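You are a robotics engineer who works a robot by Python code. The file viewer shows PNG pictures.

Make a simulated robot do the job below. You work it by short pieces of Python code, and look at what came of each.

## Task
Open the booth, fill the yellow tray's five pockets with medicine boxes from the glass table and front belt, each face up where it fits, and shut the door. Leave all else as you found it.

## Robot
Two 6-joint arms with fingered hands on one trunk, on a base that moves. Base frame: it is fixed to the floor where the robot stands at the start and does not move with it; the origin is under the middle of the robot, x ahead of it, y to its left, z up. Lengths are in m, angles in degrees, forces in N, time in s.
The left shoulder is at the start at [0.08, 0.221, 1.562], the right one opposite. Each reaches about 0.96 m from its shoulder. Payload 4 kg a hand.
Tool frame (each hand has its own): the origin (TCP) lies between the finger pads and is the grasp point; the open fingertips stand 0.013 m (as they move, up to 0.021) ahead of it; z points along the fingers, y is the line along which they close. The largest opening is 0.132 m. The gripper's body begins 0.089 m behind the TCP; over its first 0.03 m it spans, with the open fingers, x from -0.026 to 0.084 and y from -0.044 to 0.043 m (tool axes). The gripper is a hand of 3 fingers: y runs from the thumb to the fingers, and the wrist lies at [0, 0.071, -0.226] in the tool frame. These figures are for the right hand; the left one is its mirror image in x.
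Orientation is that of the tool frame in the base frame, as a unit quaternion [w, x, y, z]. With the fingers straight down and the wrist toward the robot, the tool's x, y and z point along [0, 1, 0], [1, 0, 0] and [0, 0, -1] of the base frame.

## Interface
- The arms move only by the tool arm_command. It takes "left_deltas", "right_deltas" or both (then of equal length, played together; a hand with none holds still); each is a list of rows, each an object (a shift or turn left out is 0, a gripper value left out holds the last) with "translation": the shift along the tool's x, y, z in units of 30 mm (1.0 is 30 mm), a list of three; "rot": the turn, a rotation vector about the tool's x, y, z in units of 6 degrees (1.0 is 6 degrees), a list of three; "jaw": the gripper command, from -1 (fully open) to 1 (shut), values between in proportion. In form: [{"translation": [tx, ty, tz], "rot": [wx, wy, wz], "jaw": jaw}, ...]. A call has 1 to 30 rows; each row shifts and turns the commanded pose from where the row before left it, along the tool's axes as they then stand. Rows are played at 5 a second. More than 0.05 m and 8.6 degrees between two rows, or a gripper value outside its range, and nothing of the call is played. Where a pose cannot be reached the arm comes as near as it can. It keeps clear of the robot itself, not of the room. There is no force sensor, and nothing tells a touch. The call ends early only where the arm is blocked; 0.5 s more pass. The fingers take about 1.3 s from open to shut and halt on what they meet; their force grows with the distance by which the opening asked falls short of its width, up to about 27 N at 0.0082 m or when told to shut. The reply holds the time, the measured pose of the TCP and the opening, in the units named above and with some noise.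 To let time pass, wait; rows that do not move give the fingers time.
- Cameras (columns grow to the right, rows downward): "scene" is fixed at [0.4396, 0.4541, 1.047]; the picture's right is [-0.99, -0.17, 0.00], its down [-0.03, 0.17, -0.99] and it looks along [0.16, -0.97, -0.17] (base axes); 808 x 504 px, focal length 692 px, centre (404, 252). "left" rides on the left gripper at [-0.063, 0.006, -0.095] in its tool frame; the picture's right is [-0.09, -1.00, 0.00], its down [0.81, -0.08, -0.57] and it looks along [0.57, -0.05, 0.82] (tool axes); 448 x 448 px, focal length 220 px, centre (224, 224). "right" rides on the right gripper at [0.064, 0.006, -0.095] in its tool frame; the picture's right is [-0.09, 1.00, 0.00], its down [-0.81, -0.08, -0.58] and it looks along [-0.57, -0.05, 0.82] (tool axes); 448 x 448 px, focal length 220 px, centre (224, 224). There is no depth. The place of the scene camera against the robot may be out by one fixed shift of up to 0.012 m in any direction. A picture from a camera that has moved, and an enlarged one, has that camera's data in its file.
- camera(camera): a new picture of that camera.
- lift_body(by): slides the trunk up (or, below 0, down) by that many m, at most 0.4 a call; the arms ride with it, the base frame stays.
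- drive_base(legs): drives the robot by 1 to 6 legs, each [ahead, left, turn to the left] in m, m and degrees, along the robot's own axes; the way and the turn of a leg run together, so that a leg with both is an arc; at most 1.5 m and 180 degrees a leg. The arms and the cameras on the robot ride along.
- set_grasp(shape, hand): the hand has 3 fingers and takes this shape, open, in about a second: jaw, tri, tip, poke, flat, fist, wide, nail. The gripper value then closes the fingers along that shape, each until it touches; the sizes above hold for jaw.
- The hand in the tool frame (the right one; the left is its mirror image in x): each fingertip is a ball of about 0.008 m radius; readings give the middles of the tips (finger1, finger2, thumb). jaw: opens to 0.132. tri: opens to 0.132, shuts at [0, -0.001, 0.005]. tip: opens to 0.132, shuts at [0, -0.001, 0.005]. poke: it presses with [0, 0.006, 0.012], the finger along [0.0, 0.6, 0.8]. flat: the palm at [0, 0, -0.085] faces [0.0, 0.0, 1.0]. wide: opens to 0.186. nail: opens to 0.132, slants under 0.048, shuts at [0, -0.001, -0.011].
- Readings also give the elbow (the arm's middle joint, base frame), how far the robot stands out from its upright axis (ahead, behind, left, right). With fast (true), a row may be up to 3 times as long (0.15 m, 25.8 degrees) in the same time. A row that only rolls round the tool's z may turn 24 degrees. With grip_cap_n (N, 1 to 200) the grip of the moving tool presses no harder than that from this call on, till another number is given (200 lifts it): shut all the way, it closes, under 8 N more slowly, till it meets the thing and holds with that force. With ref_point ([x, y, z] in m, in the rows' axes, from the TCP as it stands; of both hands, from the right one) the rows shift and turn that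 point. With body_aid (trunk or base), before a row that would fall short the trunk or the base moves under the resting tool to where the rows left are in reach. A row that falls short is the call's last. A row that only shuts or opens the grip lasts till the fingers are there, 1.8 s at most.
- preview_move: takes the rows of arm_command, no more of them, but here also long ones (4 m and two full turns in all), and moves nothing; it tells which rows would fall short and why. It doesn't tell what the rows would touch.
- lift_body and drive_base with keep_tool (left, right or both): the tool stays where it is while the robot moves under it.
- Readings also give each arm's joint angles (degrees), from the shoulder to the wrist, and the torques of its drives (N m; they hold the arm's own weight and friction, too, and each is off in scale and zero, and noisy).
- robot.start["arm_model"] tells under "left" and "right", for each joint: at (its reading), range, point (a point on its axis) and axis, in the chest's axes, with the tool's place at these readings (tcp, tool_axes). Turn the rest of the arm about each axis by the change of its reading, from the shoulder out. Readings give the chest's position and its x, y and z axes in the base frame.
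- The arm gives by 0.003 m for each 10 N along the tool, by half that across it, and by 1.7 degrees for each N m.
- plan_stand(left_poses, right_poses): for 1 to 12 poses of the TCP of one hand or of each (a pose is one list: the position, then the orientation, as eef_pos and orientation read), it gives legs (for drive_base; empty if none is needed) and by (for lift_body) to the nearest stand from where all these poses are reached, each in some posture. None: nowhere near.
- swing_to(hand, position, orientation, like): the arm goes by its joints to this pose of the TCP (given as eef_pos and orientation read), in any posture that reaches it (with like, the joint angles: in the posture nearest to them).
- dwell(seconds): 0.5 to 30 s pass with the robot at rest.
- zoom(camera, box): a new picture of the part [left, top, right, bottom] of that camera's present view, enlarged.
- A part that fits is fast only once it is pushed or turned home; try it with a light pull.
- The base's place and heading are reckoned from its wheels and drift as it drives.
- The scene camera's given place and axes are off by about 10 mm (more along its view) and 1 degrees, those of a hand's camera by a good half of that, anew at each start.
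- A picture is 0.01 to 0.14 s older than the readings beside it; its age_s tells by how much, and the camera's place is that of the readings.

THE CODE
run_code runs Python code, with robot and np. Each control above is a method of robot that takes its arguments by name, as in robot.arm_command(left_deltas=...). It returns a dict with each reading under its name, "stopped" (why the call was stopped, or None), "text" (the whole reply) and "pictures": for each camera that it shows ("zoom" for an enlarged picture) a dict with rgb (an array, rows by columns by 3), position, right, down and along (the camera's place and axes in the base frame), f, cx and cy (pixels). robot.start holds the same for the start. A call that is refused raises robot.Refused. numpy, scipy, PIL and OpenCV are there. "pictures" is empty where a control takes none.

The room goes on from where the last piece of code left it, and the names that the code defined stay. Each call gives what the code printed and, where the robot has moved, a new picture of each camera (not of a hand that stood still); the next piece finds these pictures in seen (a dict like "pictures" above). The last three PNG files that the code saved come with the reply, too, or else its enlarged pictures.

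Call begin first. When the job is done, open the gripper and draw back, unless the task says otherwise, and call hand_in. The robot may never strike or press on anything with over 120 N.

Request:
begin()

```text
The code runs in /workdir/runs/start0.
t: 0.0
left_eef_pos: [0.3372, -0.0444, 0.875]
left_orientation: [0.0, 0.707, 0.707, 0.0]
left_opening: 0.132
left_shape: jaw
left_fingertips: [[-0.0121, 0.0745, 0.0048], [0.0122, 0.0725, 0.0056], [0.0002, -0.0747, 0.0044]]
left_joint angles: [-39.1, 7.9, 0.0, 72.5, 25.8, -111.4, 41.9]
left_joint torques: [0.27, 10.98, 0.15, 6.05, 0.28, -0.39, -0.02]
left_elbow: [0.1473, 0.1637, 1.1952]
right_eef_pos: [0.4036, -0.5478, 0.9295]
right_orientation: [-0.002, 0.707, 0.707, 0.0]
right_opening: 0.1319
right_shape: jaw
right_fingertips: [[0.0115, 0.0744, 0.0051], [-0.0122, 0.0741, 0.005], [-0.0006, -0.0749, 0.0044]]
right_joint angles: [39.7, 21.5, 0.0, 63.2, -26.9, -114.9, -44.5]
right_joint torques: [0.02, 11.2, -0.07, 5.13, -0.35, -0.36, -0.06]
right_elbow: [0.215, -0.333, 1.227]
trunk travel left (down, up): [-0.814, 0.026]
robot x, y, heading: [0.0004, 0.0003, -0.1]
stands out: [0.541, 0.29, 0.319, 0.604]
chest position: [0.0023, -0.0023, 1.5618]
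chest axes: [[1.0, 0.0, -0.002], [0.0, 1.0, 0.0014], [0.002, -0.0014, 1.0]]
at 0 s; pictures: scene, right, left
```

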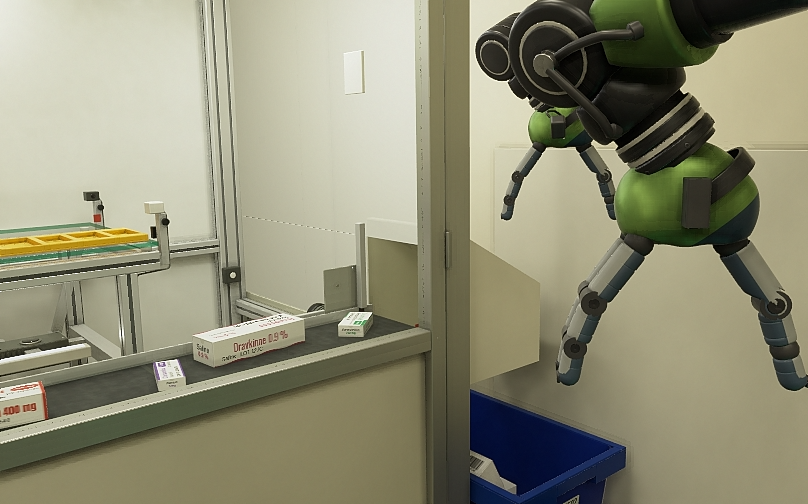

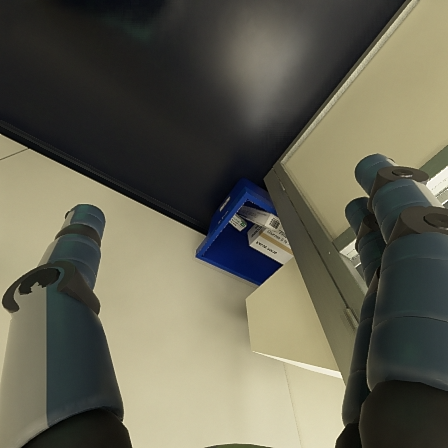

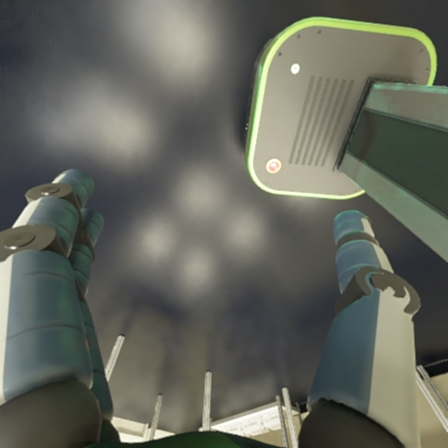

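```python
import json
s=robot.start
for k,v in s.items():
    if k not in('pictures','text'):
        print(k, v)
for c,p in s['pictures'].items():
    print(c,{k:v for k,v in p.items() if k!='rgb'})
print([m for m in dir(robot) if not m.startswith('_')])
r=robot.zoom(camera='scene',box=[0,150,300,340])
r=robot.zoom(camera='scene',box=[300,180,600,400])
```

```text
stopped None
t 0.0
left_eef_pos [0.3372, -0.0444, 0.875]
left_orientation [0.0, 0.707, 0.707, 0.0]
left_opening 0.132
left_shape jaw
left_fingertips [[-0.0121, 0.0745, 0.0048], [0.0122, 0.0725, 0.0056], [0.0002, -0.0747, 0.0044]]
left_joint angles [-39.1, 7.9, 0.0, 72.5, 25.8, -111.4, 41.9]
left_joint torques [0.27, 10.98, 0.15, 6.05, 0.28, -0.39, -0.02]
left_elbow [0.1473, 0.1637, 1.1952]
right_eef_pos [0.4036, -0.5478, 0.9295]
right_orientation [-0.002, 0.707, 0.707, 0.0]
right_opening 0.1319
right_shape jaw
right_fingertips [[0.0115, 0.0744, 0.0051], [-0.0122, 0.0741, 0.005], [-0.0006, -0.0749, 0.0044]]
right_joint angles [39.7, 21.5, 0.0, 63.2, -26.9, -114.9, -44.5]
right_joint torques [0.02, 11.2, -0.07, 5.13, -0.35, -0.36, -0.06]
right_elbow [0.215, -0.333, 1.227]
trunk travel left (down, up) [-0.814, 0.026]
robot x, y, heading [0.0004, 0.0003, -0.1]
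stands out [0.541, 0.29, 0.319, 0.604]
chest position [0.0023, -0.0023, 1.5618]
chest axes [[1.0, 0.0, -0.002], [0.0, 1.0, 0.0014], [0.002, -0.0014, 1.0]]
arm_model {'left': {'at': [-39.07, 7.91, 0.0, 72.55, 25.77, -111.36, 41.87], 'range': [[-107.0, 107.0], [-66.0, 124.0], [0.0, 0.0], [2.0, 147.0], [-164.0, 164.0], [-115.0, 115.0], [-172.0, 172.0]], 'point': [[0.0767, 0.2232, 0.1036], [0.0769, 0.223, 0.0], [0.0891, 0.2131, -0.1114], [0.1468, 0.1663, -0.366], [0.2259, 0.1022, -0.4213], [0.404, -0.0424, -0.4593], [0.3592, -0.0425, -0.5131]], 'axis': [[-0.002, 0.0014, 1.0], [-0.6303, -0.7764, -0.0002], [0.0, 0.0, 0.0], [-0.6303, -0.7764, -0.0002], [-0.766, 0.6218, 0.1634], [-0.5125, -0.744, 0.4288], [0.6405, 0.0014, 0.7679]], 'slides': [False, False, False, False, False, False, False], 'tcp': [0.334, -0.0428, -0.6851], 'tool_axes': [[-0.0001, 1.0, -0.0018], [1.0, 0.0001, 0.003], [0.003, -0.0018, -1.0]]}, 'right': {'at': [39.71, 21.47, 0.0, 63.24, -26.91, -114.89, -44.53], 'range': [[-107.0, 107.0], [-66.0, 124.0], [0.0, 0.0], [2.0, 147.0], [-164.0, 164.0], [-115.0, 115.0], [-172.0, 172.0]], 'point': [[0.0767, -0.2185, 0.1042], [0.0769, -0.2186, 0.0006], [0.1087, -0.2451, -0.104], [0.2103, -0.3294, -0.3341], [0.2915, -0.3968, -0.3817], [0.4697, -0.5448, -0.4026], [0.4248, -0.5449, -0.4563]], 'axis': [[0.002, -0.0014, -1.0], [-0.639, -0.7692, -0.0002], [0.0, 0.0, 0.0], [-0.639, -0.7692, -0.0002], [0.7661, -0.6364, -0.0898], [-0.5386, -0.712, 0.4505], [-0.6405, -0.0014, -0.7679]], 'slides': [False, False, False, False, False, False, False], 'tcp': [0.3996, -0.5452, -0.6284], 'tool_axes': [[0.0001, 1.0, -0.0019], [1.0, -0.0001, 0.003], [0.003, -0.0019, -1.0]]}}
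scene {'position': array([0.4396, 0.4541, 1.047 ]), 'right': array([-0.9862, -0.1656,  0.    ]), 'down': array([-0.0279,  0.166 , -0.9857]), 'along': array([ 0.1633, -0.9721, -0.1683]), 'f': 692.4, 'cx': 404.0, 'cy': 252.0, 'age_s': 0.086}
right {'position': array([ 0.4097, -0.4848,  1.0254]), 'right': array([ 0.9959, -0.091 , -0.0017]), 'down': array([-0.0734, -0.8148,  0.575 ]), 'along': array([-0.0537, -0.5726, -0.8181]), 'f': 219.8, 'cx': 224.0, 'cy': 224.0, 'age_s': 0.028}
left {'position': array([ 0.3443, -0.1093,  0.9693]), 'right': array([-9.958e-01, -9.170e-02,  6.000e-04]), 'down': array([-0.0746,  0.8142,  0.5757]), 'along': array([-0.0533,  0.5732, -0.8176]), 'f': 219.8, 'cx': 224.0, 'cy': 224.0, 'age_s': 0.053}
['Refused', 'start']
at 0 s; pictures: 002_zoom.png, 003_zoom.png
```

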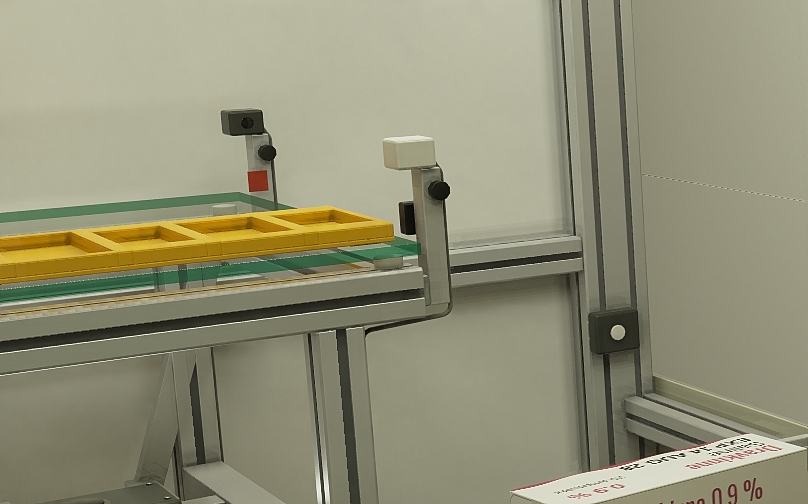

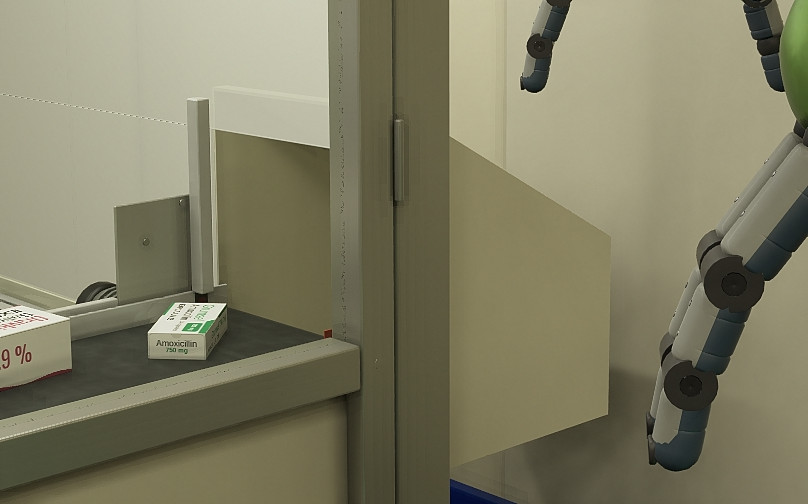

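```python
from scipy.spatial.transform import Rotation as Rot
from PIL import Image, ImageDraw
import cv2, time
np.set_printoptions(precision=4,suppress=True)
S=dict(robot.start)
def upd(r):
    for k,v in r.items():
        if k not in ('pictures',): S[k]=v
    return r
def q2R(q): return Rot.from_quat([q[1],q[2],q[3],q[0]]).as_matrix()
def R2q(R):
    q=Rot.from_matrix(R).as_quat(); return [float(q[3]),float(q[0]),float(q[1]),float(q[2])]
def pose(h): return np.array(S[h+'_eef_pos'],float), q2R(S[h+'_orientation'])
def unit(v): v=np.array(v,float); return v/np.linalg.norm(v)
def Rzy(z,y):
    z=unit(z); y=np.array(y,float); y=unit(y-z*(y@z)); return np.column_stack([np.cross(y,z),y,z])
def rows_between(p0,R0,p1,R1,step=0.03,ang=7,n=None):
    rv=Rot.from_matrix(R0.T@R1).as_rotvec()
    if n is None: n=max(1,int(np.ceil(np.linalg.norm(p1-p0)/step)),int(np.ceil(np.degrees(np.linalg.norm(rv))/ang)))
    rows=[];R=R0.copy();dR=Rot.from_rotvec(rv/n).as_matrix()
    for i in range(n):
        rows.append({'translation':(R.T@(p1-p0)/n/0.03).tolist(),'rot':(np.degrees(rv/n)/6).tolist()})
        R=R@dR
    return rows
def brief(h=None):
    for hh in ([h] if h else ['left','right']):
        print(hh,'pos',S[hh+'_eef_pos'],'q',S[hh+'_orientation'],'open',S[hh+'_opening'],'J',S[hh+'_joint angles'],'elb',S[hh+'_elbow'])
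    print('t',S['t'],'base',S['robot x, y, heading'],'chest',S['chest position'],'stopped',S.get('stopped'))
def play(h,rows,**kw):
    r=None
    for i in range(0,len(rows),30):
        r=upd(robot.arm_command(**{h+'_deltas':rows[i:i+30]},**kw))
        if r['stopped']:
            print('STOPPED',r['stopped']); break
    return r
def move(h,p=None,R=None,step=0.03,ang=7,**kw):
    p0,R0=pose(h)
    p=p0 if p is None else np.array(p,float); R=R0 if R is None else R
    r=play(h,rows_between(p0,R0,p,R,step,ang),**kw)
    p2,R2=pose(h)
    e=np.linalg.norm(p2-p); a=np.degrees(Rot.from_matrix(R2.T@R).magnitude())
    if e>0.004 or a>1.5: print('move err',p2-p,'ang',round(a,1))
    return r
def prev(h,p,R):
    p0,R0=pose(h)
    rows=rows_between(p0,R0,np.array(p,float),R,0.045,8)
    if len(rows)>30: rows=rows_between(p0,R0,np.array(p,float),R,n=30)
    r=robot.preview_move(**{h+'_deltas':rows}); return r['text']
def swing(h,p,R,like=None):
    kw=dict(hand=h,position=[float(x) for x in p],orientation=R2q(R))
    if like is not None: kw['like']=list(like)
    r=upd(robot.swing_to(**kw))
    if r['stopped']: print('STOPPED',r['stopped'])
    return r
PIC={}
def snap(cam,name=None,save=False,scale=1):
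    r=robot.camera(camera=cam); p=r['pictures'][cam]
    if name: PIC[name]=p
    if save: savepic(p,name or cam,scale)
    return p
def savepic(p,name,scale=1):
    im=Image.fromarray(np.asarray(p['rgb']).astype(np.uint8))
    if scale!=1: im=im.resize((int(im.width*scale),int(im.height*scale)),Image.LANCZOS)
    im.save(name+'.png')
def zoom(cam,box,name=None):
    r=robot.zoom(camera=cam,box=[int(b) for b in box]); p=r['pictures']['zoom']
    if name: PIC[name]=p
    return p
def ray(p,u,v):
    d=np.array(p['along'])+np.array(p['right'])*(u-p['cx'])/p['f']+np.array(p['down'])*(v-p['cy'])/p['f']
    return np.array(p['position'],float),unit(d)
def onz(p,u,v,z):
    o,d=ray(p,u,v); return o+d*(z-o[2])/d[2]
def onplane(p,u,v,p0,n):
    o,d=ray(p,u,v); n=np.array(n,float); return o+d*((np.array(p0)-o)@n)/(d@n)
def proj(p,X):
    d=np.array(X,float)-np.array(p['position']); z=d@np.array(p['along'])
    return np.stack([p['cx']+p['f']*(d@np.array(p['right']))/z, p['cy']+p['f']*(d@np.array(p['down']))/z],-1)
def tri(*obs):
    A=np.zeros((3,3));b=np.zeros(3);rs=[]
    for p,u,v in obs:
        o,d=ray(p,u,v);M=np.eye(3)-np.outer(d,d);A+=M;b+=M@o;rs.append((o,M))
    X=np.linalg.solve(A,b); return X,np.array([np.linalg.norm(M@(X-o)) for o,M in rs])
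CAM={}
for h in('left','right'):
    p=robot.start['pictures'][h]; p0,R0=pose(h)
    CAM[h]=(R0.T@(p['position']-p0),R0.T@np.column_stack([p['right'],p['down'],p['along']]))
    print(h,CAM[h])
    PIC[h+'0']=p
PIC['scene0']=robot.start['pictures']['scene']
def look(h,cpos,target,roll=0):
    al=unit(np.array(target,float)-np.array(cpos,float)); rt=unit(np.cross(al,[0,0,1])); dn=np.cross(al,rt)
    C=np.column_stack([rt,dn,al])@Rot.from_euler('z',roll,degrees=True).as_matrix()
    R=C@CAM[h][1].T
    R=Rot.from_matrix(R).as_matrix()
    return np.array(cpos,float)-R@CAM[h][0],R
for roll in (0,90,-90,180):
    p,R=look('left',[0.45,0.15,1.35],[1.2,-0.4,1.05],roll)
    print(roll,p,R.T,prev('left',p,R))
```

```text
left (array([-0.0649,  0.0071, -0.0943]), array([[-0.0917,  0.8142,  0.5732],
       [-0.9958, -0.0746, -0.0533],
       [-0.0006, -0.5757,  0.8176]]))
right (array([ 0.0633,  0.0058, -0.0957]), array([[-0.091 , -0.8132, -0.5749],
       [ 0.9959, -0.075 , -0.0514],
       [-0.0014, -0.5771,  0.8166]]))
0 [0.5376 0.0844 1.3157] [[ 0.2926 -0.1009 -0.9509]
 [ 0.5664  0.8195  0.0874]
 [ 0.7704 -0.5642  0.2969]] every row is in reach
left fingertips at the last pose, as now bent (base frame): [[0.579, 0.143, 1.335], [0.586, 0.141, 1.313], [0.498, 0.021, 1.311]]
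90 [0.5372 0.0849 1.3138] [[ 0.9442  0.3173 -0.0887]
 [ 0.1615 -0.211   0.9641]
 [ 0.2872 -0.9246 -0.2504]] left hand would fall short: row 2, 3, 4, 5, 6, 7, 8 (row 2: joint 5 at its end (1 is at the shoulder); short by 0.036 m and 7.0 degrees; no clear posture reaches the last pose from here; it does with the base 0.0 m ahead and 0.2 to the left; it does with the tool turned by [-8.0, -6.0, 11.0] degrees about the base axes; with body_aid the robot looks for a place from which the rows are in reach)
left fingertips at the last pose, as now bent (base frame): [[0.539, 0.061, 1.385], [0.561, 0.069, 1.383], [0.526, 0.097, 1.241]]
-90 [0.5388 0.086  1.3158] [[-0.0643 -0.9626 -0.2632]
 [-0.2433  0.2709 -0.9313]
 [ 0.9678  0.0042 -0.2516]] every row is in reach
left fingertips at the last pose, as now bent (base frame): [[0.525, 0.118, 1.249], [0.524, 0.095, 1.243], [0.56, 0.066, 1.385]]
180 [0.5384 0.0865 1.3139] [[ 0.5873 -0.5444  0.5989]
 [-0.6482 -0.7595 -0.0547]
 [ 0.4846 -0.3562 -0.7989]] left hand would fall short: row 1, 2, 3, 4, 5, 6, 7, 8, 9, 10, 11, 12, 13, 14, 15, 16, 17 (row 1: joint 5 at its end (1 is at the shoulder); short by 0.011 m and 3.0 degrees; another posture of the arm reaches the last pose; with body_aid the robot looks for a place from which the rows are in reach)
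left fingertips at the last pose, as now bent (base frame): [[0.485, 0.035, 1.299], [0.499, 0.022, 1.314], [0.588, 0.142, 1.315]]
at 0 s; pictures: scene
```

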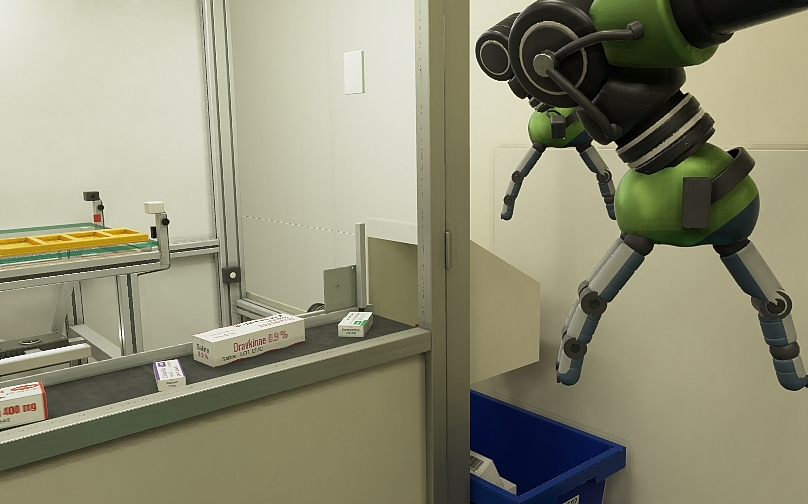

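```python
p,R=look('left',[0.42,0.12,1.35],[1.2,-0.4,1.05],0)
move('left',p,R); brief('left')
snap('left','L1',True,2)
```

```text
left pos [0.5095, 0.0588, 1.314] q [0.78, 0.199, 0.559, -0.199] open 0.132 J [3.5, -13.7, 0.0, 121.0, 96.1, -75.6, 0.2] elb [0.0293, 0.2169, 1.1865]
t 4.7 base [0.0004, 0.0003, -0.1] chest [0.0024, -0.0028, 1.5613] stopped None
at 5 s; pictures: scene, left, L1.png
```

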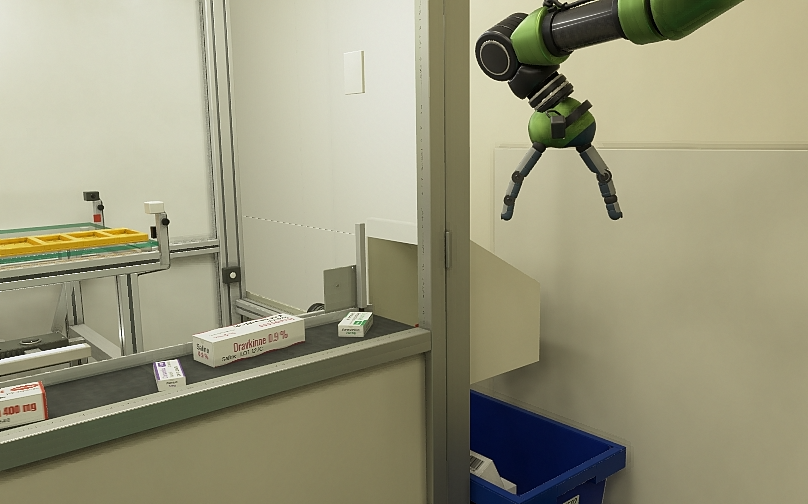

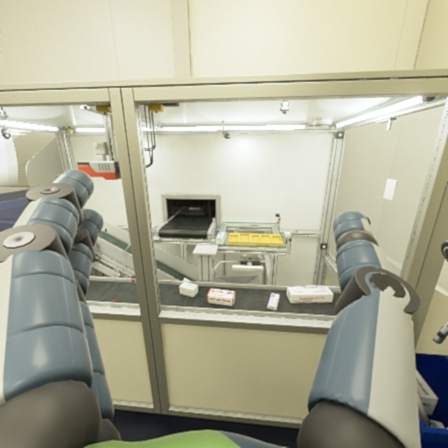

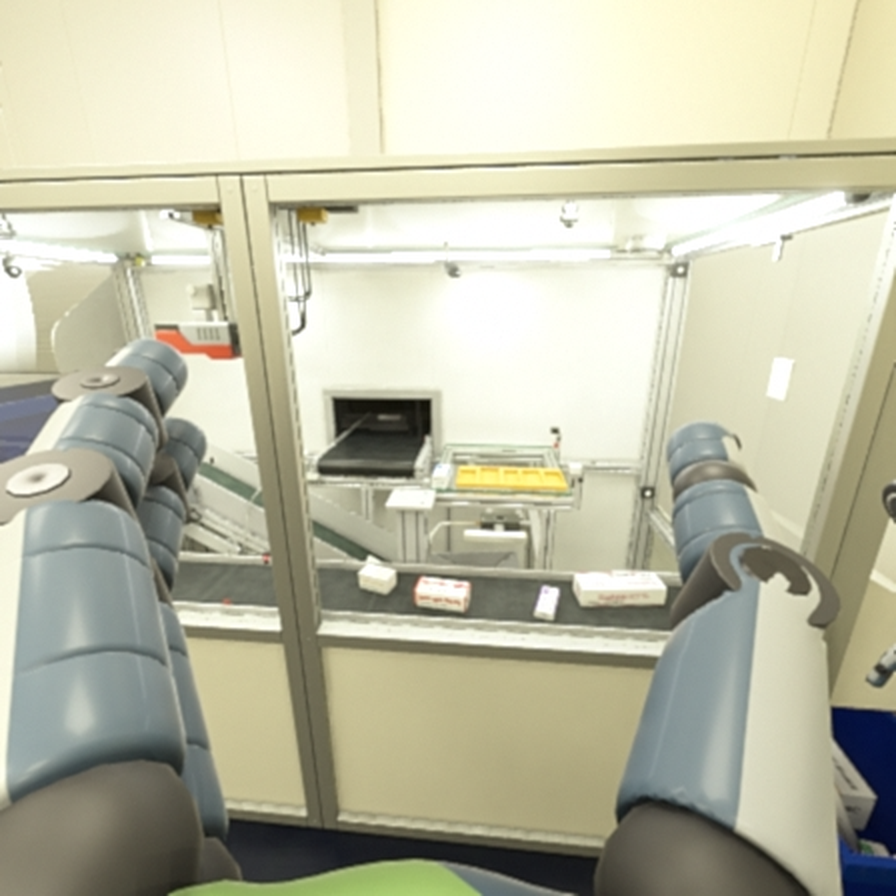

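```python
zoom('left',[70,70,230,230]); zoom('left',[100,270,260,430]); zoom('left',[160,190,320,350])
```

```text
at 5 s; pictures: 012_zoom.png, 013_zoom.png, 014_zoom.png
```

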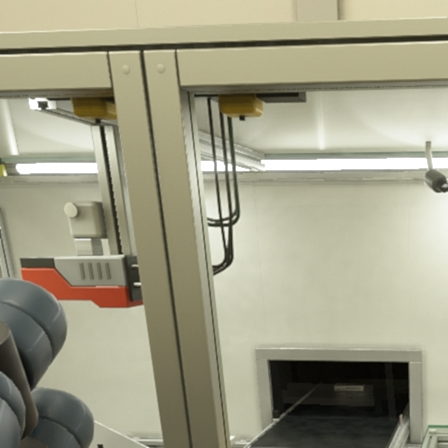

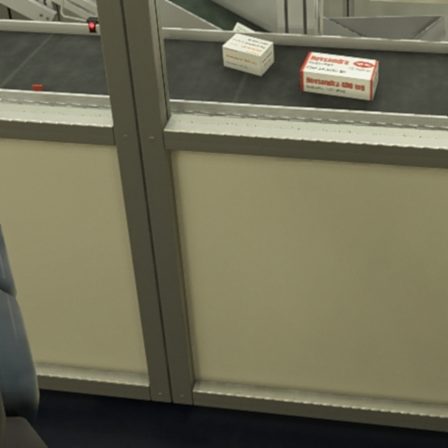

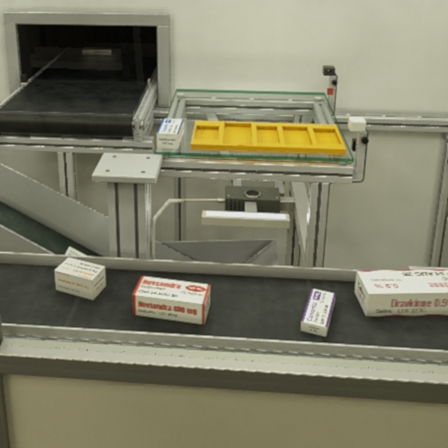

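```python
upd(robot.set_grasp(shape='wide',hand='left'))
snap('left','L1b',True,2)
p,R=look('left',[0.42,0.12,1.35],[1.4,0.3,1.1],0)
move('left',p,R); brief('left')
snap('left','L2',True,2)
p,R=look('left',[0.38,0.2,1.35],[1.0,1.0,1.1],0)
print(prev('left',p,R))
```

```text
left pos [0.5295, 0.138, 1.323] q [0.816, -0.027, 0.566, 0.113] open 0.1858 J [-12.8, -22.6, 0.0, 127.0, 87.2, -17.3, -10.5] elb [-0.0269, 0.2446, 1.202]
t 7.5 base [0.0004, 0.0003, -0.1] chest [0.0021, -0.0028, 1.5613] stopped None
every row is in reach
left fingertips at the last pose, as now bent (base frame): [[0.358, 0.334, 1.34], [0.362, 0.342, 1.317], [0.525, 0.218, 1.311]]
at 7 s; pictures: scene, left, L1b.png, L2.png
```

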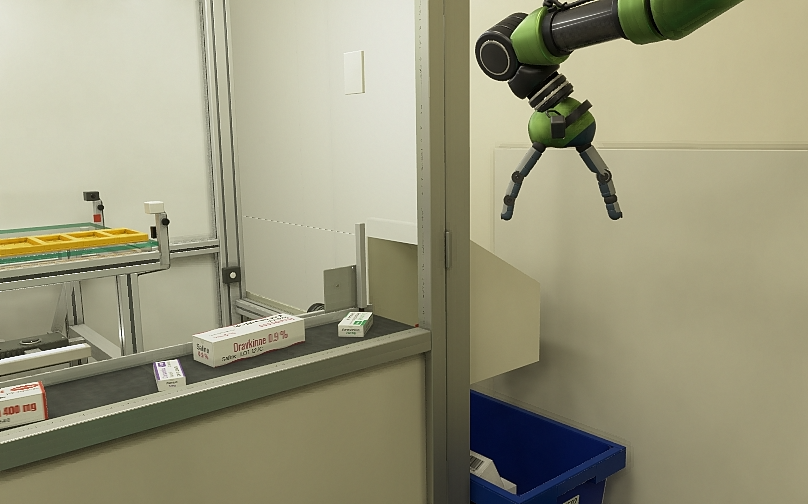

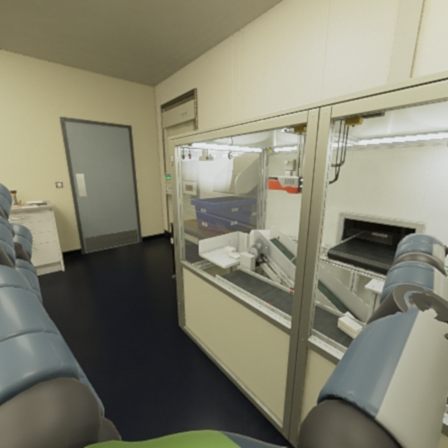

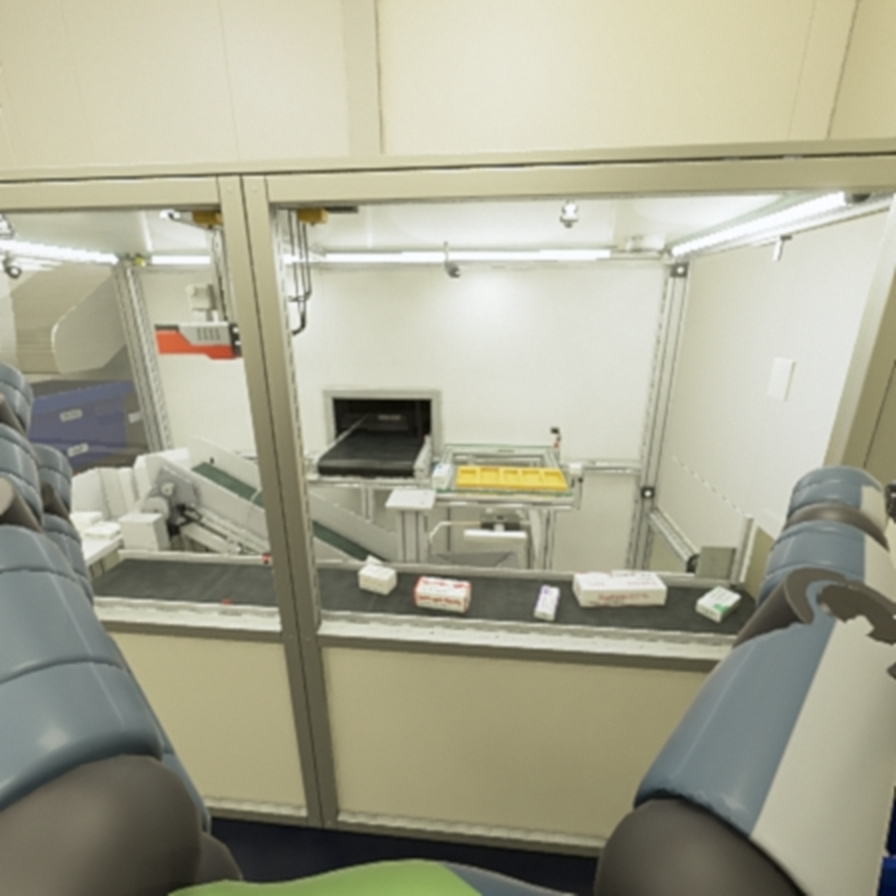

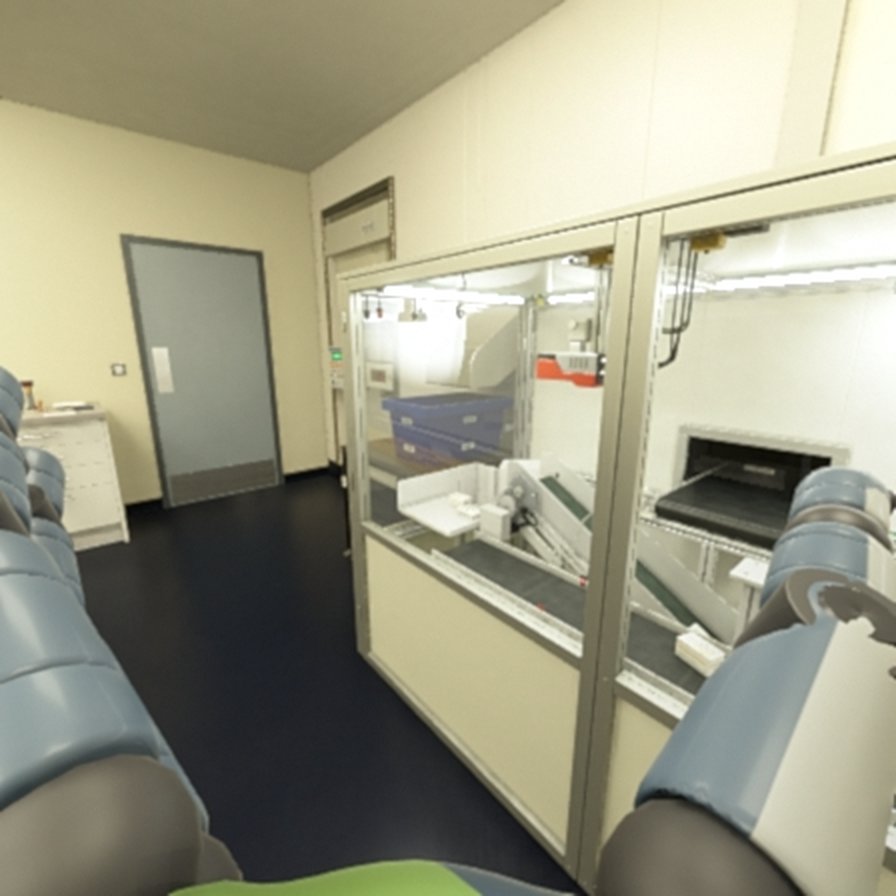

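```python
L1=PIC['L1b'];L2=PIC['L2'];sc=PIC['scene0'];R0p=PIC['right0']
for nm,(u,v) in dict(meet_bot=(322,828),br=(600,850),bl=(210,815)).items():
    print(nm,onz(L1,u/2,v/2,0.03),onz(L1,u/2,v/2,0.0))
print('L2 corner',onz(L2,360/2,655/2,0.0),onz(L2,578/2,885/2,0.0))
print('hinge',tri((sc,447,250),(R0p,351,318)))
# boxes
print('green',tri((sc,355,320),(L1,718/2,600/2)))
print('saline top left front',tri((sc,214,342),(L1,580/2,590/2)))
print('purple',tri((sc,168,370),(L1,547/2,599/2)))
print('tray right front',tri((sc,147,235),(L1,567/2,486/2)))
print('white sensor',tri((sc,154,207),(L1,574/2,468/2)))
print('black sq',tri((sc,232,275),(L1,648/2,493/2)))
print('card',tri((sc,354,72),(L1,782/2,379/2)))
upd(robot.set_grasp(shape='wide',hand='right'))
p,R=look('right',[0.38,-0.32,1.35],[0.9,-0.9,1.05],0)
print(p,prev('right',p,R))
```

```text
meet_bot [ 1.2671 -0.0468  0.03  ] [ 1.2864 -0.0506  0.    ]
br [ 0.8246 -0.6168  0.03  ] [ 0.8338 -0.6335  0.    ]
bl [1.4675 0.1955 0.03  ] [1.4914 0.1973 0.    ]
L2 corner [1.9712 0.7898 0.    ] [ 1.2837 -0.0664  0.    ]
hinge (array([ 0.5712, -0.8066,  0.8353]), array([0.0008, 0.0008]))
green (array([ 0.789 , -0.9262,  0.6629]), array([0.013, 0.013]))
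saline top left front (array([ 0.9761, -0.6467,  0.6913]), array([0.0134, 0.0134]))
purple (array([ 1.0362, -0.5979,  0.6518]), array([0.0101, 0.0101]))
tray right front (array([ 1.1804, -0.8073,  0.853 ]), array([0.0101, 0.0101]))
white sensor (array([ 1.167 , -0.815 ,  0.9093]), array([0.0112, 0.0112]))
black sq (array([ 1.2632, -1.3816,  0.6549]), array([0.0162, 0.0162]))
card (array([ 0.8132, -1.0596,  1.1837]), array([0.0094, 0.0094]))
[ 0.4525 -0.4006  1.3119] right hand would fall short: row 1, 2, 3, 4, 5, 6, 7, 8, 9, 10, 11 (row 1: joint 5 at its end (1 is at the shoulder); short by 0.019 m and 6.0 degrees; the last pose is in reach with the trunk moved by -0.8 m; with body_aid the robot looks for a place from which the rows are in reach)
right fingertips at the last pose, as now bent (base frame): [[0.364, -0.453, 1.331], [0.367, -0.459, 1.307], [0.517, -0.324, 1.301]]
at 8 s; pictures: scene, right
```

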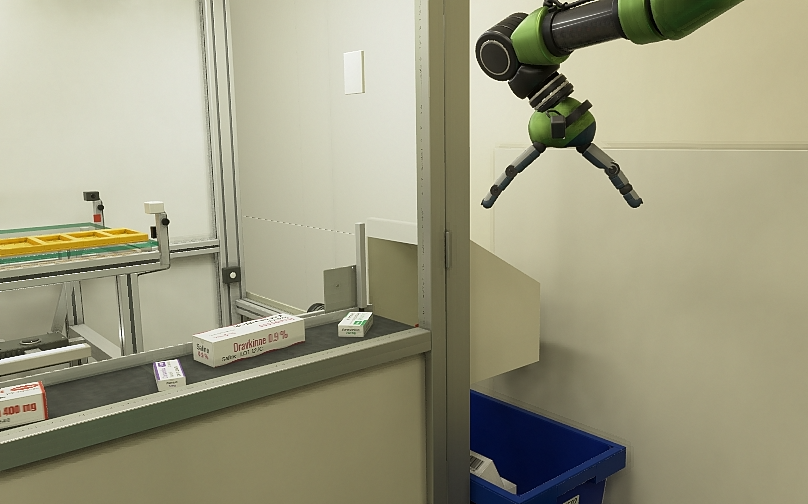

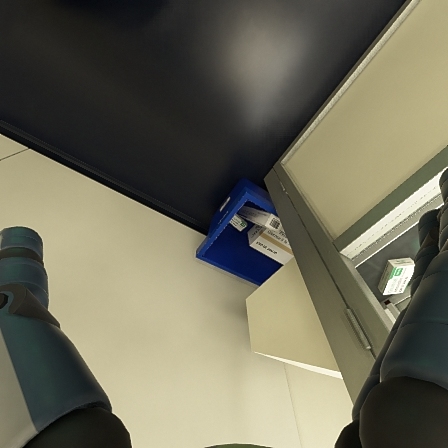

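```python
from scipy.optimize import least_squares
AM=robot.start['arm_model']
def fk_chest(h,J):
    m=AM[h]; R=np.eye(3); t=np.zeros(3); pts=[]
    for i in range(7):
        pt=np.array(m['point'][i]); pts.append(R@pt+t)
        if i==2: continue
        Ri=Rot.from_rotvec(unit(m['axis'][i])*np.radians(J[i]-m['at'][i])).as_matrix()
        t=t+R@(pt-Ri@pt); R=R@Ri
    return R@np.array(m['tcp'])+t, R@np.array(m['tool_axes']).T, np.array(pts)
def chest():
    return np.array(S['chest position']), np.array(S['chest axes']).T
def fk(h,J,ch=None):
    c,C=ch if ch is not None else chest(); p,R,pts=fk_chest(h,J); return C@p+c,C@R,pts@C.T+c
IDX=[0,1,3,4,5,6]
def ik1(h,p,R,J0,ch=None):
    rg=np.array(AM[h]['range'])[IDX]
    def full(x): J=np.zeros(7);J[IDX]=x;return J
    def f(x):
        pp,RR,_=fk(h,full(x),ch); return np.r_[(pp-p),0.3*Rot.from_matrix(RR.T@R).as_rotvec()]
    x0=np.clip(np.array(J0,float)[IDX],rg[:,0]+.1,rg[:,1]-.1)
    s=least_squares(f,x0,bounds=(rg[:,0],rg[:,1]),x_scale=30,max_nfev=60,ftol=1e-6,xtol=1e-6)
    return full(s.x),np.linalg.norm(s.fun)
def margin(h,J):
    rg=np.array(AM[h]['range'])[IDX];x=np.array(J)[IDX]; return float(np.min(np.minimum(x-rg[:,0],rg[:,1]-x)))
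def ikall(h,p,R,ch=None,n=14):
    rng=np.random.default_rng(0);rg=np.array(AM[h]['range']);out=[]
    for i in range(n):
        J0=rng.uniform(rg[:,0]*0.8,rg[:,1]*0.8); J0[0]*=0.5;J0[1]=20;J0[3]=70
        J,e=ik1(h,np.array(p),R,J0,ch)
        if e<0.002 and not any(np.abs(J-o).max()<3 for o in out): out.append(J)
    return out
for h in('left','right'):
    p,R,pts=fk(h,S[h+'_joint angles']); print(h,p-pose(h)[0],Rot.from_matrix(R.T@pose(h)[1]).magnitude(),pts)
TH=np.radians(-38.5); OB=np.array([0.571,-0.807,0])
def setB(th,ob):
    global TH,OB,RB
    TH=th;OB=np.array(ob,float);RB=Rot.from_euler('z',TH).as_matrix()
setB(TH,OB)
def W(x): return np.array(x,float)@RB.T+OB
def B(x): return (np.array(x,float)-OB)@RB
print('wall',B(onz(R0p,0,125,0)),B(onz(R0p,195,222,0)))
print('door bottom',B(onplane(L1,322/2,828/2,OB,RB[:,0])),'top',B(onplane(L1,243/2,176/2,OB,RB[:,0])),B(onplane(L1,890/2,158/2,OB,RB[:,0])))
print('rail',B(onplane(L1,320/2,637/2,OB,RB[:,0])),B(onplane(L1,660/2,660/2,OB,RB[:,0])))
t=time.time()
for yaw,cp in ((-50,[0.38,-0.32,1.35]),(-20,[0.45,-0.25,1.35]),(-90,[0.35,-0.4,1.35])):
    p,R=look('right',cp,np.array(cp)+[np.cos(np.radians(yaw)),np.sin(np.radians(yaw)),-0.35],0)
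    print(yaw,ikall('right',p,R))
print(time.time()-t)
```

```text
left [-0.0025  0.001   0.0016] 0.0010141284351796972 [[ 0.0788  0.2203  1.665 ]
 [ 0.0788  0.2202  1.5614]
 [ 0.0367  0.2296  1.4575]
 [-0.0275  0.244   1.2006]
 [ 0.0852  0.2187  1.1911]
 [ 0.3049  0.1692  1.2491]
 [ 0.3637  0.1345  1.2647]]
right [-0.0023 -0.      0.0019] 0.0037499407052283846 [[ 0.0788 -0.2214  1.6652]
 [ 0.0788 -0.2214  1.5616]
 [ 0.1108 -0.2481  1.4571]
 [ 0.2128 -0.3327  1.2273]
 [ 0.2938 -0.4     1.1791]
 [ 0.4719 -0.5479  1.157 ]
 [ 0.4268 -0.5479  1.1034]]
wall [-1.0326 -0.5472  0.    ] [-0.0776 -0.5306  0.    ]
door bottom [0.     0.991  0.1528] top [-0.      0.9808  1.5234] [-0.      0.1166  1.5253]
rail [0.     0.943  0.7168] [0.     0.2855 0.7097]
-50 [array([ 18.7986, -30.0076,   0.    , 133.2634,  65.0233, -10.1094,
        12.474 ]), array([  18.7744,  -30.009 ,    0.    ,  133.2456, -114.9341,   10.0779,
       -167.5756])]
-20 [array([ 13.2189, -19.1027,   0.    , 126.2387,  80.1417, -33.7953,
         3.3973])]
-90 [array([ 19.0804, -25.6198,   0.    , 130.6865,  98.3142,  30.4019,
       -29.0838]), array([ 19.0502, -25.6087,   0.    , 130.6739, -81.7041, -30.4326,
       150.9304])]
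1.6377754211425781
at 8 s; pictures: none, as the robot has not moved
```

```python
yaw=-50;cp=[0.38,-0.32,1.35]
p,R=look('right',cp,np.array(cp)+[np.cos(np.radians(yaw)),np.sin(np.radians(yaw)),-0.35],0)
swing('right',p,R,like=[18.8,-30,0,133,65,-10,12]);brief('right')
snap('right','R1',True,2)
zoom('right',[60,170,260,370],'R1z')
yaw=-110;cp=[0.30,-0.42,1.35]
p,R=look('right',cp,np.array(cp)+[np.cos(np.radians(yaw)),np.sin(np.radians(yaw)),-0.35],0)
print(prev('right',p,R))
```

```text
Traceback (most recent call last):
  File "code8", line 3, in <module>
    swing('right',p,R,like=[18.8,-30,0,133,65,-10,12]);brief('right')
    ~~~~~^^^^^^^^^^^^^^^^^^^^^^^^^^^^^^^^^^^^^^^^^^^^^
  File "code2", line 53, in swing
    r=upd(robot.swing_to(**kw))
          ~~~~~~~~~~~~~~^^^^^^
Refused: it found no way there; nothing moved
at 8 s; pictures: scene
```

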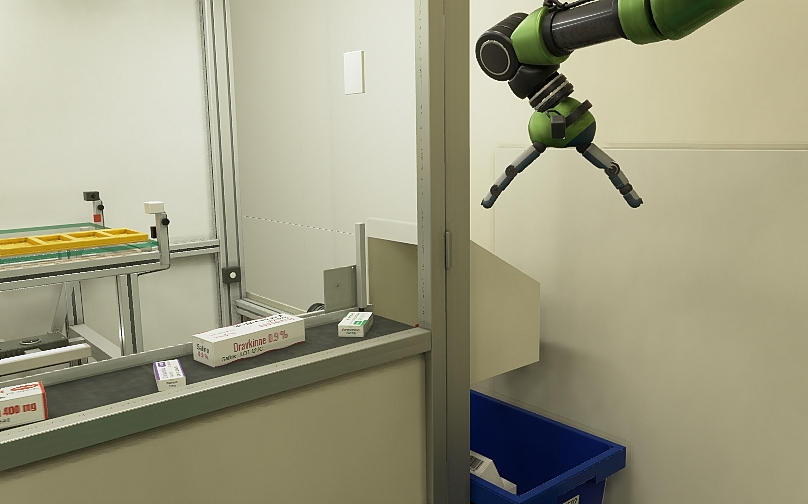

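```python
def rows_from_poses(p0,R0,poses,step=0.04,ang=8):
    rows=[]
    for p,R in poses:
        rows+=rows_between(p0,R0,p,R,step,ang); p0,R0=p,R
    return rows
def jposes(h,Js,pf=None,Rf=None,step=0.04,ang=7.5):
    J0=np.array(S[h+'_joint angles'],float); p0,R0=pose(h)
    pm,Rm,_=fk(h,J0); dp=p0-pm; dR=Rm.T@R0
    fine=[]
    for J1 in Js:
        J1=np.array(J1,float); n=max(2,int(np.abs(J1-J0).max()/0.7))
        fine+= [J0+(J1-J0)*k/n for k in range(1,n+1)]; J0=J1
    pe,Re,_=fk(h,fine[-1]); dp1=dp if pf is None else np.array(pf)-pe
    out=[];lp,lR=p0,R0;N=len(fine);lastJ=np.array(S[h+'_joint angles'],float)
    for k,J in enumerate(fine):
        p,R,_=fk(h,J); a=(k+1)/N; p=p+dp*(1-a)+dp1*a; R=R@Rot.from_rotvec(Rot.from_matrix(dR).as_rotvec()*(1-a)).as_matrix()
        if k==N-1 or np.linalg.norm(p-lp)>step*0.8 or np.degrees(Rot.from_matrix(lR.T@R).magnitude())>ang*0.8 or np.abs(J-lastJ).max()>10:
            out.append((p,R));lp,lR=p,R;lastJ=J
    return out
def jrows(h,Js,pf=None):
    ps=jposes(h,Js,pf); return rows_from_poses(*pose(h),ps,0.048,8.4),ps
def jprev(h,Js,pf=None):
    rows,ps=jrows(h,Js,pf); P=B(np.array([p for p,R in ps]))
    print('rows',len(rows),'B range',P.min(0),P.max(0))
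    if len(rows)>30:
        k=int(np.ceil(len(ps)/29)); ps2=ps[k-1::k]+[ps[-1]]; rows=rows_from_poses(*pose(h),ps2,1,100)
    return robot.preview_move(**{h+'_deltas':rows})['text']
def jmove(h,Js,pf=None):
    rows,ps=jrows(h,Js,pf); return play(h,rows)
def iknear(h,p,R,J0=None,ch=None):
    J,e=ik1(h,np.array(p,float),R,S[h+'_joint angles'] if J0 is None else J0,ch); return J,e
yaw=-45;cp=[0.45,-0.38,1.33]
p,R=look('right',cp,np.array(cp)+[np.cos(np.radians(yaw)),np.sin(np.radians(yaw)),-0.35],0)
print(B(p),ikall('right',p,R))
for roll in(90,-90,180):
    p_,R_=look('right',cp,np.array(cp)+[np.cos(np.radians(yaw)),np.sin(np.radians(yaw)),-0.35],roll)
    print(roll,ikall('right',p_,R_))
for J in ikall('right',p,R): print(jprev('right',[J]))
```

```text
[-0.2517  0.2466  1.2952] [array([ 28.26  , -15.4724,   0.    , 120.0292,  78.8076, -23.911 ,
         1.7959])]
90 [array([  1.0537,   3.6731,   0.    , 109.1383,  75.0568,  63.1573,
        57.5719]), array([   1.0484,    3.6902,    0.    ,  109.1124, -104.9472,  -63.1663,
       -122.4168])]
-90 [array([  39.9861,    5.4116,    0.    ,  132.5845,   22.0758, -108.4102,
        -15.6896]), array([  39.9989,    5.3921,    0.    ,  132.5923, -157.9241,  108.4005,
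        164.2913])]
180 [array([ 12.4181,  20.706 ,   0.    , 120.892 , 117.556 , 114.7987,
        88.5807]), array([  12.4195,   20.7246,    0.    ,  120.8688,  -62.4352, -114.7983,
        -91.4086])]
rows 25 B range [-0.2788  0.1191  0.9202] [-0.1878  0.3187  1.2934]
every row is in reach
right fingertips at the last pose, as now bent (base frame): [[0.445, -0.514, 1.312], [0.448, -0.521, 1.289], [0.591, -0.378, 1.283]]
at 8 s; pictures: scene
```

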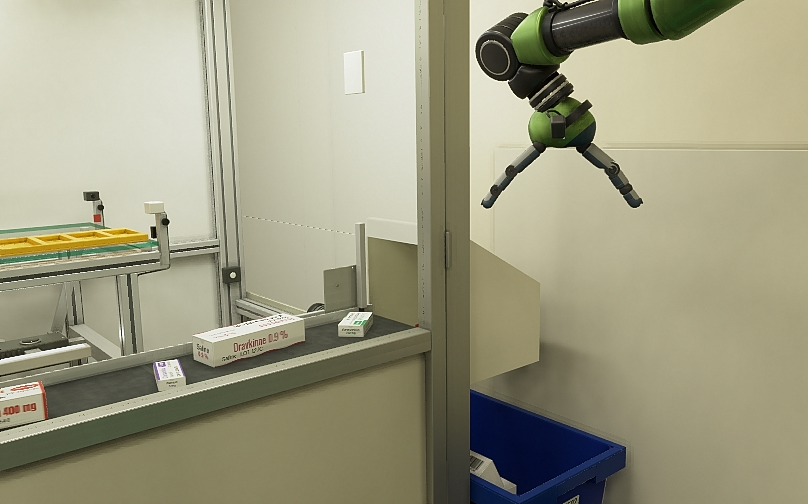

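```python
J=ikall('right',p,R)[0]
jmove('right',[J]);brief('right')
snap('right','R1',True,2)
zoom('right',[60,170,260,370],'R1z');None
```

```text
right pos [0.5281, -0.4556, 1.2959] q [0.338, 0.565, -0.206, 0.724] open 0.1861 J [28.1, -15.9, 0.0, 120.3, 79.4, -23.5, 1.2] elb [0.0233, -0.1905, 1.1907]
t 14.5 base [0.0004, 0.0003, -0.1] chest [0.0015, -0.0004, 1.5618] stopped None
at 14 s; pictures: scene, right, R1.png
```

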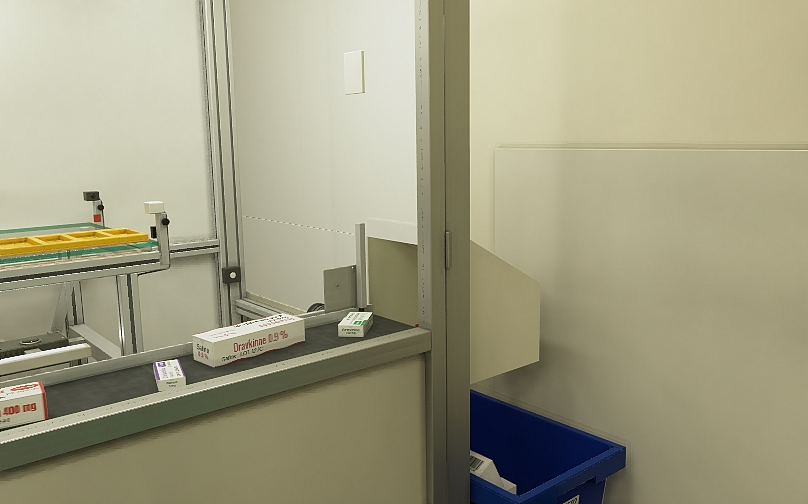

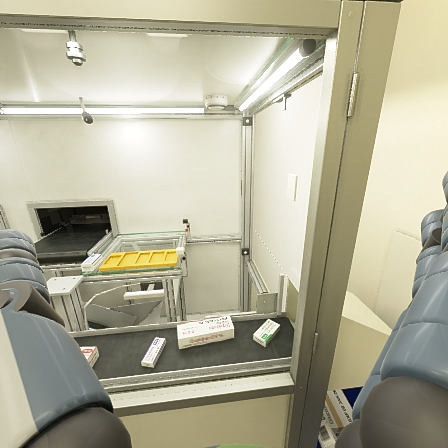

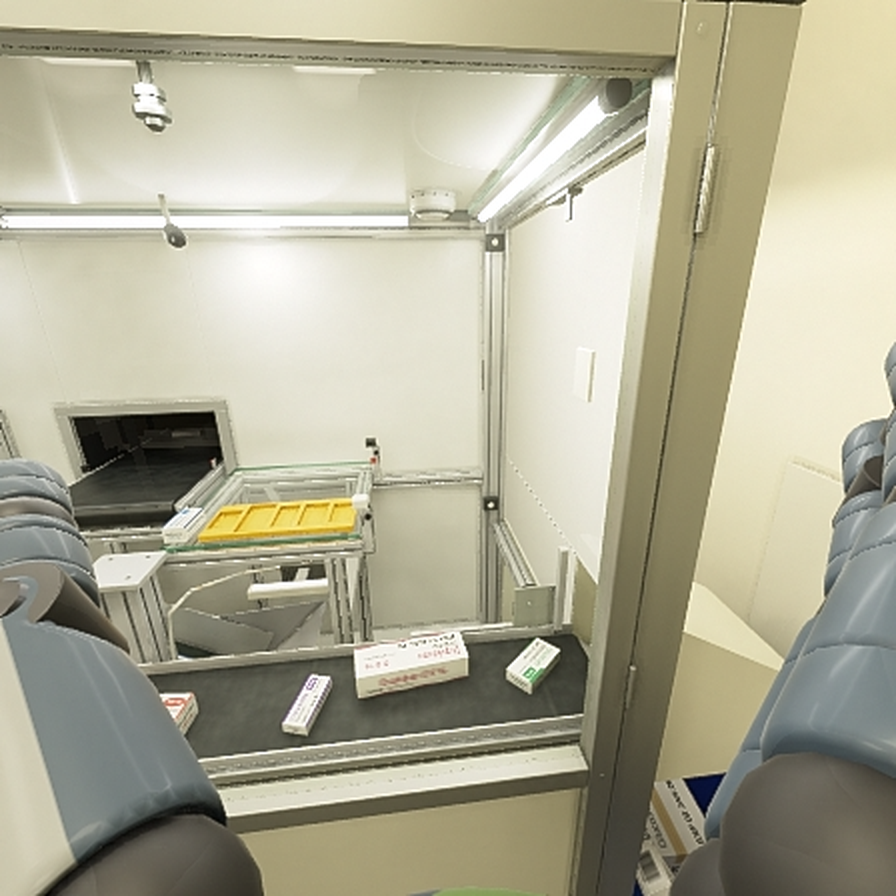

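```python
a=zoom('right',[70,205,200,335],'R1t');savepic(a,'a',2)
a=zoom('right',[130,250,300,420],'R1b');savepic(a,'b',2)
p,R=look('left',[0.3,0.42,1.3],[0.55,1.4,0.8],0)
J,e=iknear('left',p,R);print(J,e,ikall('left',p,R)); print(jprev('left',[J]))
```

```text
[ 38.2108 -35.2828   0.     129.6041  68.9198  -2.5395  11.451 ] 5.7755726693195536e-11 [array([ 38.2108, -35.2828,   0.    , 129.6041,  68.9198,  -2.5395,
        11.451 ]), array([  38.2359,  -35.2818,    0.    ,  129.601 , -110.7216,    2.5682,
       -168.9059])]
rows 14 B range [-1.0133  0.7406  1.2481] [-0.6401  0.8906  1.3162]
left hand would fall short: row 9, 10, 11, 12, 13, 14 (row 9: the arm would meet the robot's body; short by 0.022 m and 3.0 degrees; no clear posture reaches the last pose from here; it does with the base 0.1 m ahead and 0.0 to the left; it does with the tool turned by [-2.0, 5.0, -30.0] degrees about the base axes; with body_aid the robot looks for a place from which the rows are in reach)
left fingertips at the last pose, as now bent (base frame): [[0.227, 0.525, 1.269], [0.225, 0.529, 1.246], [0.425, 0.48, 1.239]]
at 14 s; pictures: scene, a.png, b.png
```

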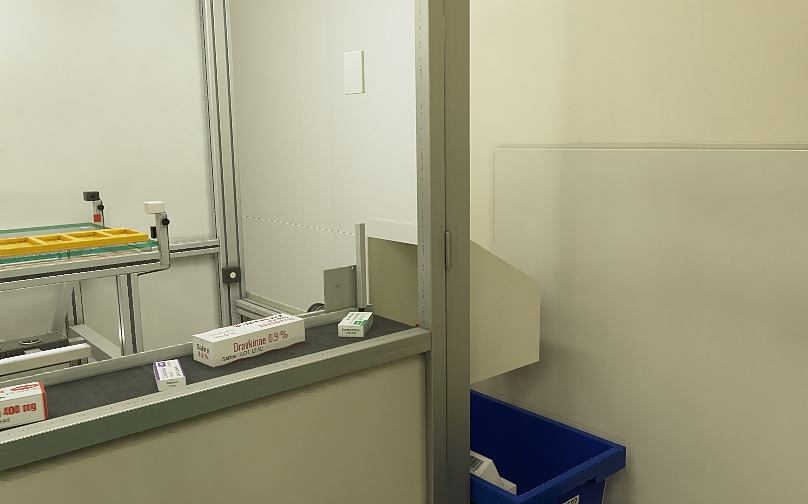

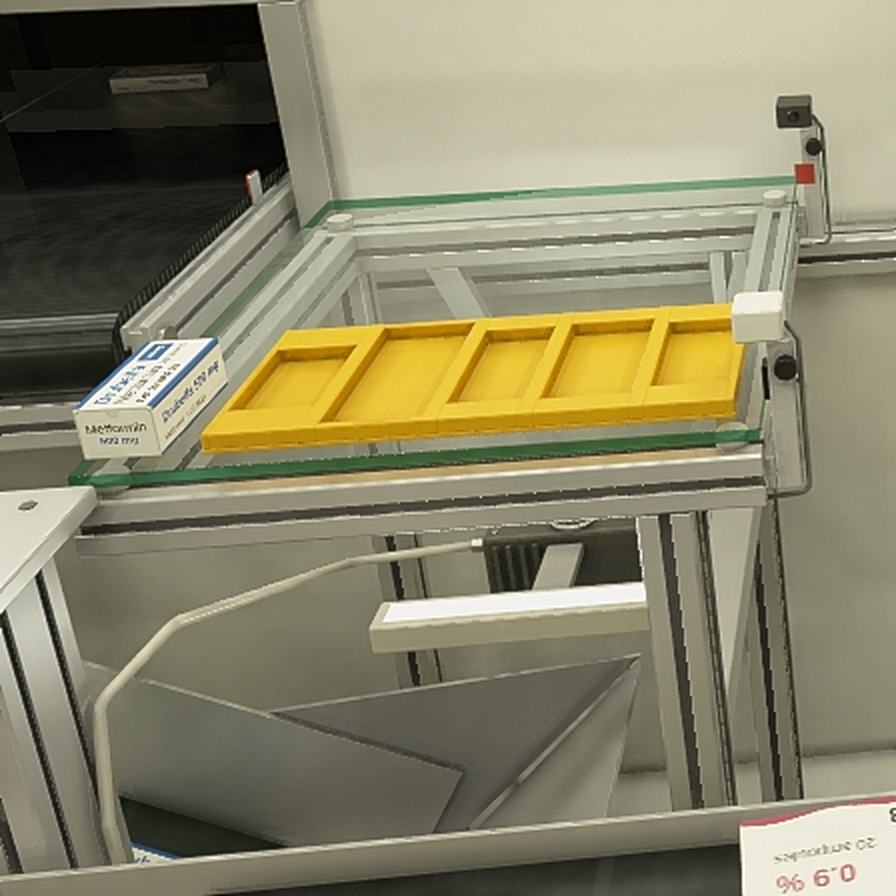

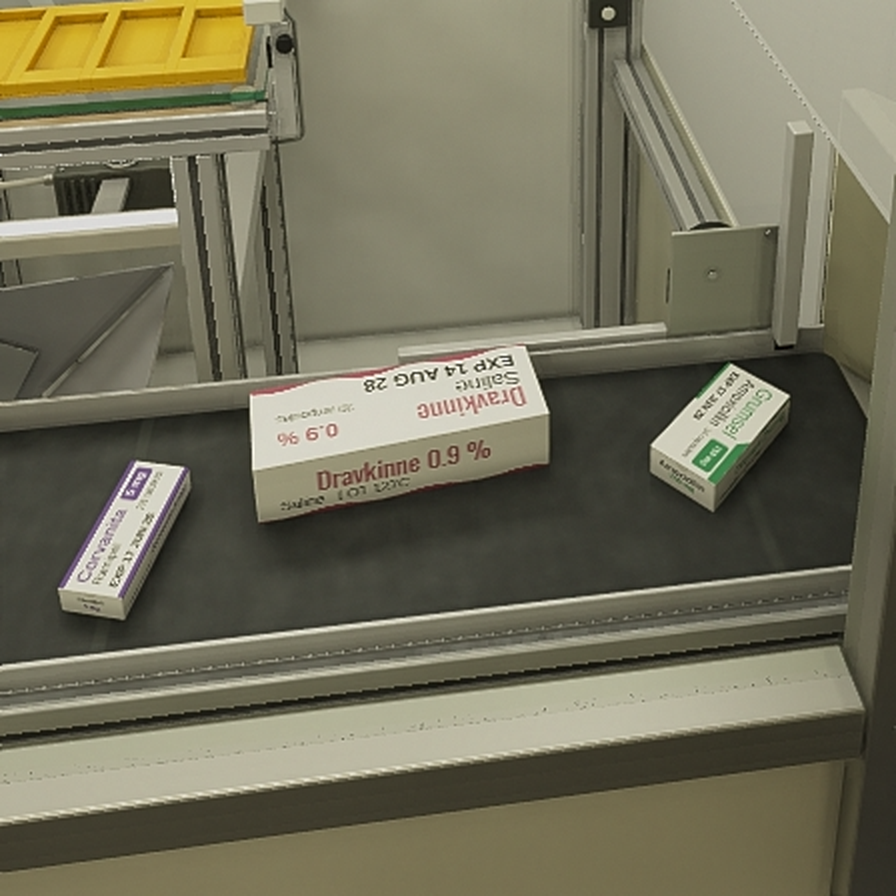

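```python
p,R=look('left',[0.38,0.55,1.3],[0.65,1.5,0.85],0)
J,e=iknear('left',p,R);print(J,e); t=jprev('left',[J]);print(t)
if 'every row' in t:
    jmove('left',[J]); snap('left','L3',True,2)
    p,R=look('left',[0.1,0.7,1.3],[-0.6,1.5,0.85],0)
    J,e=iknear('left',p,R);print(J,e); t=jprev('left',[J]);print(t)
```

```text
[ 49.0259 -10.9571   0.     112.5574  66.3111 -16.1707  14.8648] 4.4819073516525854e-13
rows 16 B range [-1.0296  0.7468  1.2514] [-0.6323  1.04    1.3177]
every row is in reach
left fingertips at the last pose, as now bent (base frame): [[0.309, 0.658, 1.272], [0.309, 0.663, 1.249], [0.506, 0.609, 1.242]]
[ 82.4576  -5.0699   0.     106.5496 121.3676  10.1416 -44.617 ] 1.6453194891755148e-10
rows 13 B range [-1.408   0.9066  1.2565] [-1.0648  1.0392  1.2794]
every row is in reach
left fingertips at the last pose, as now bent (base frame): [[-0.03, 0.698, 1.273], [-0.035, 0.7, 1.249], [0.119, 0.836, 1.242]]
at 19 s; pictures: scene, left, L3.png
```

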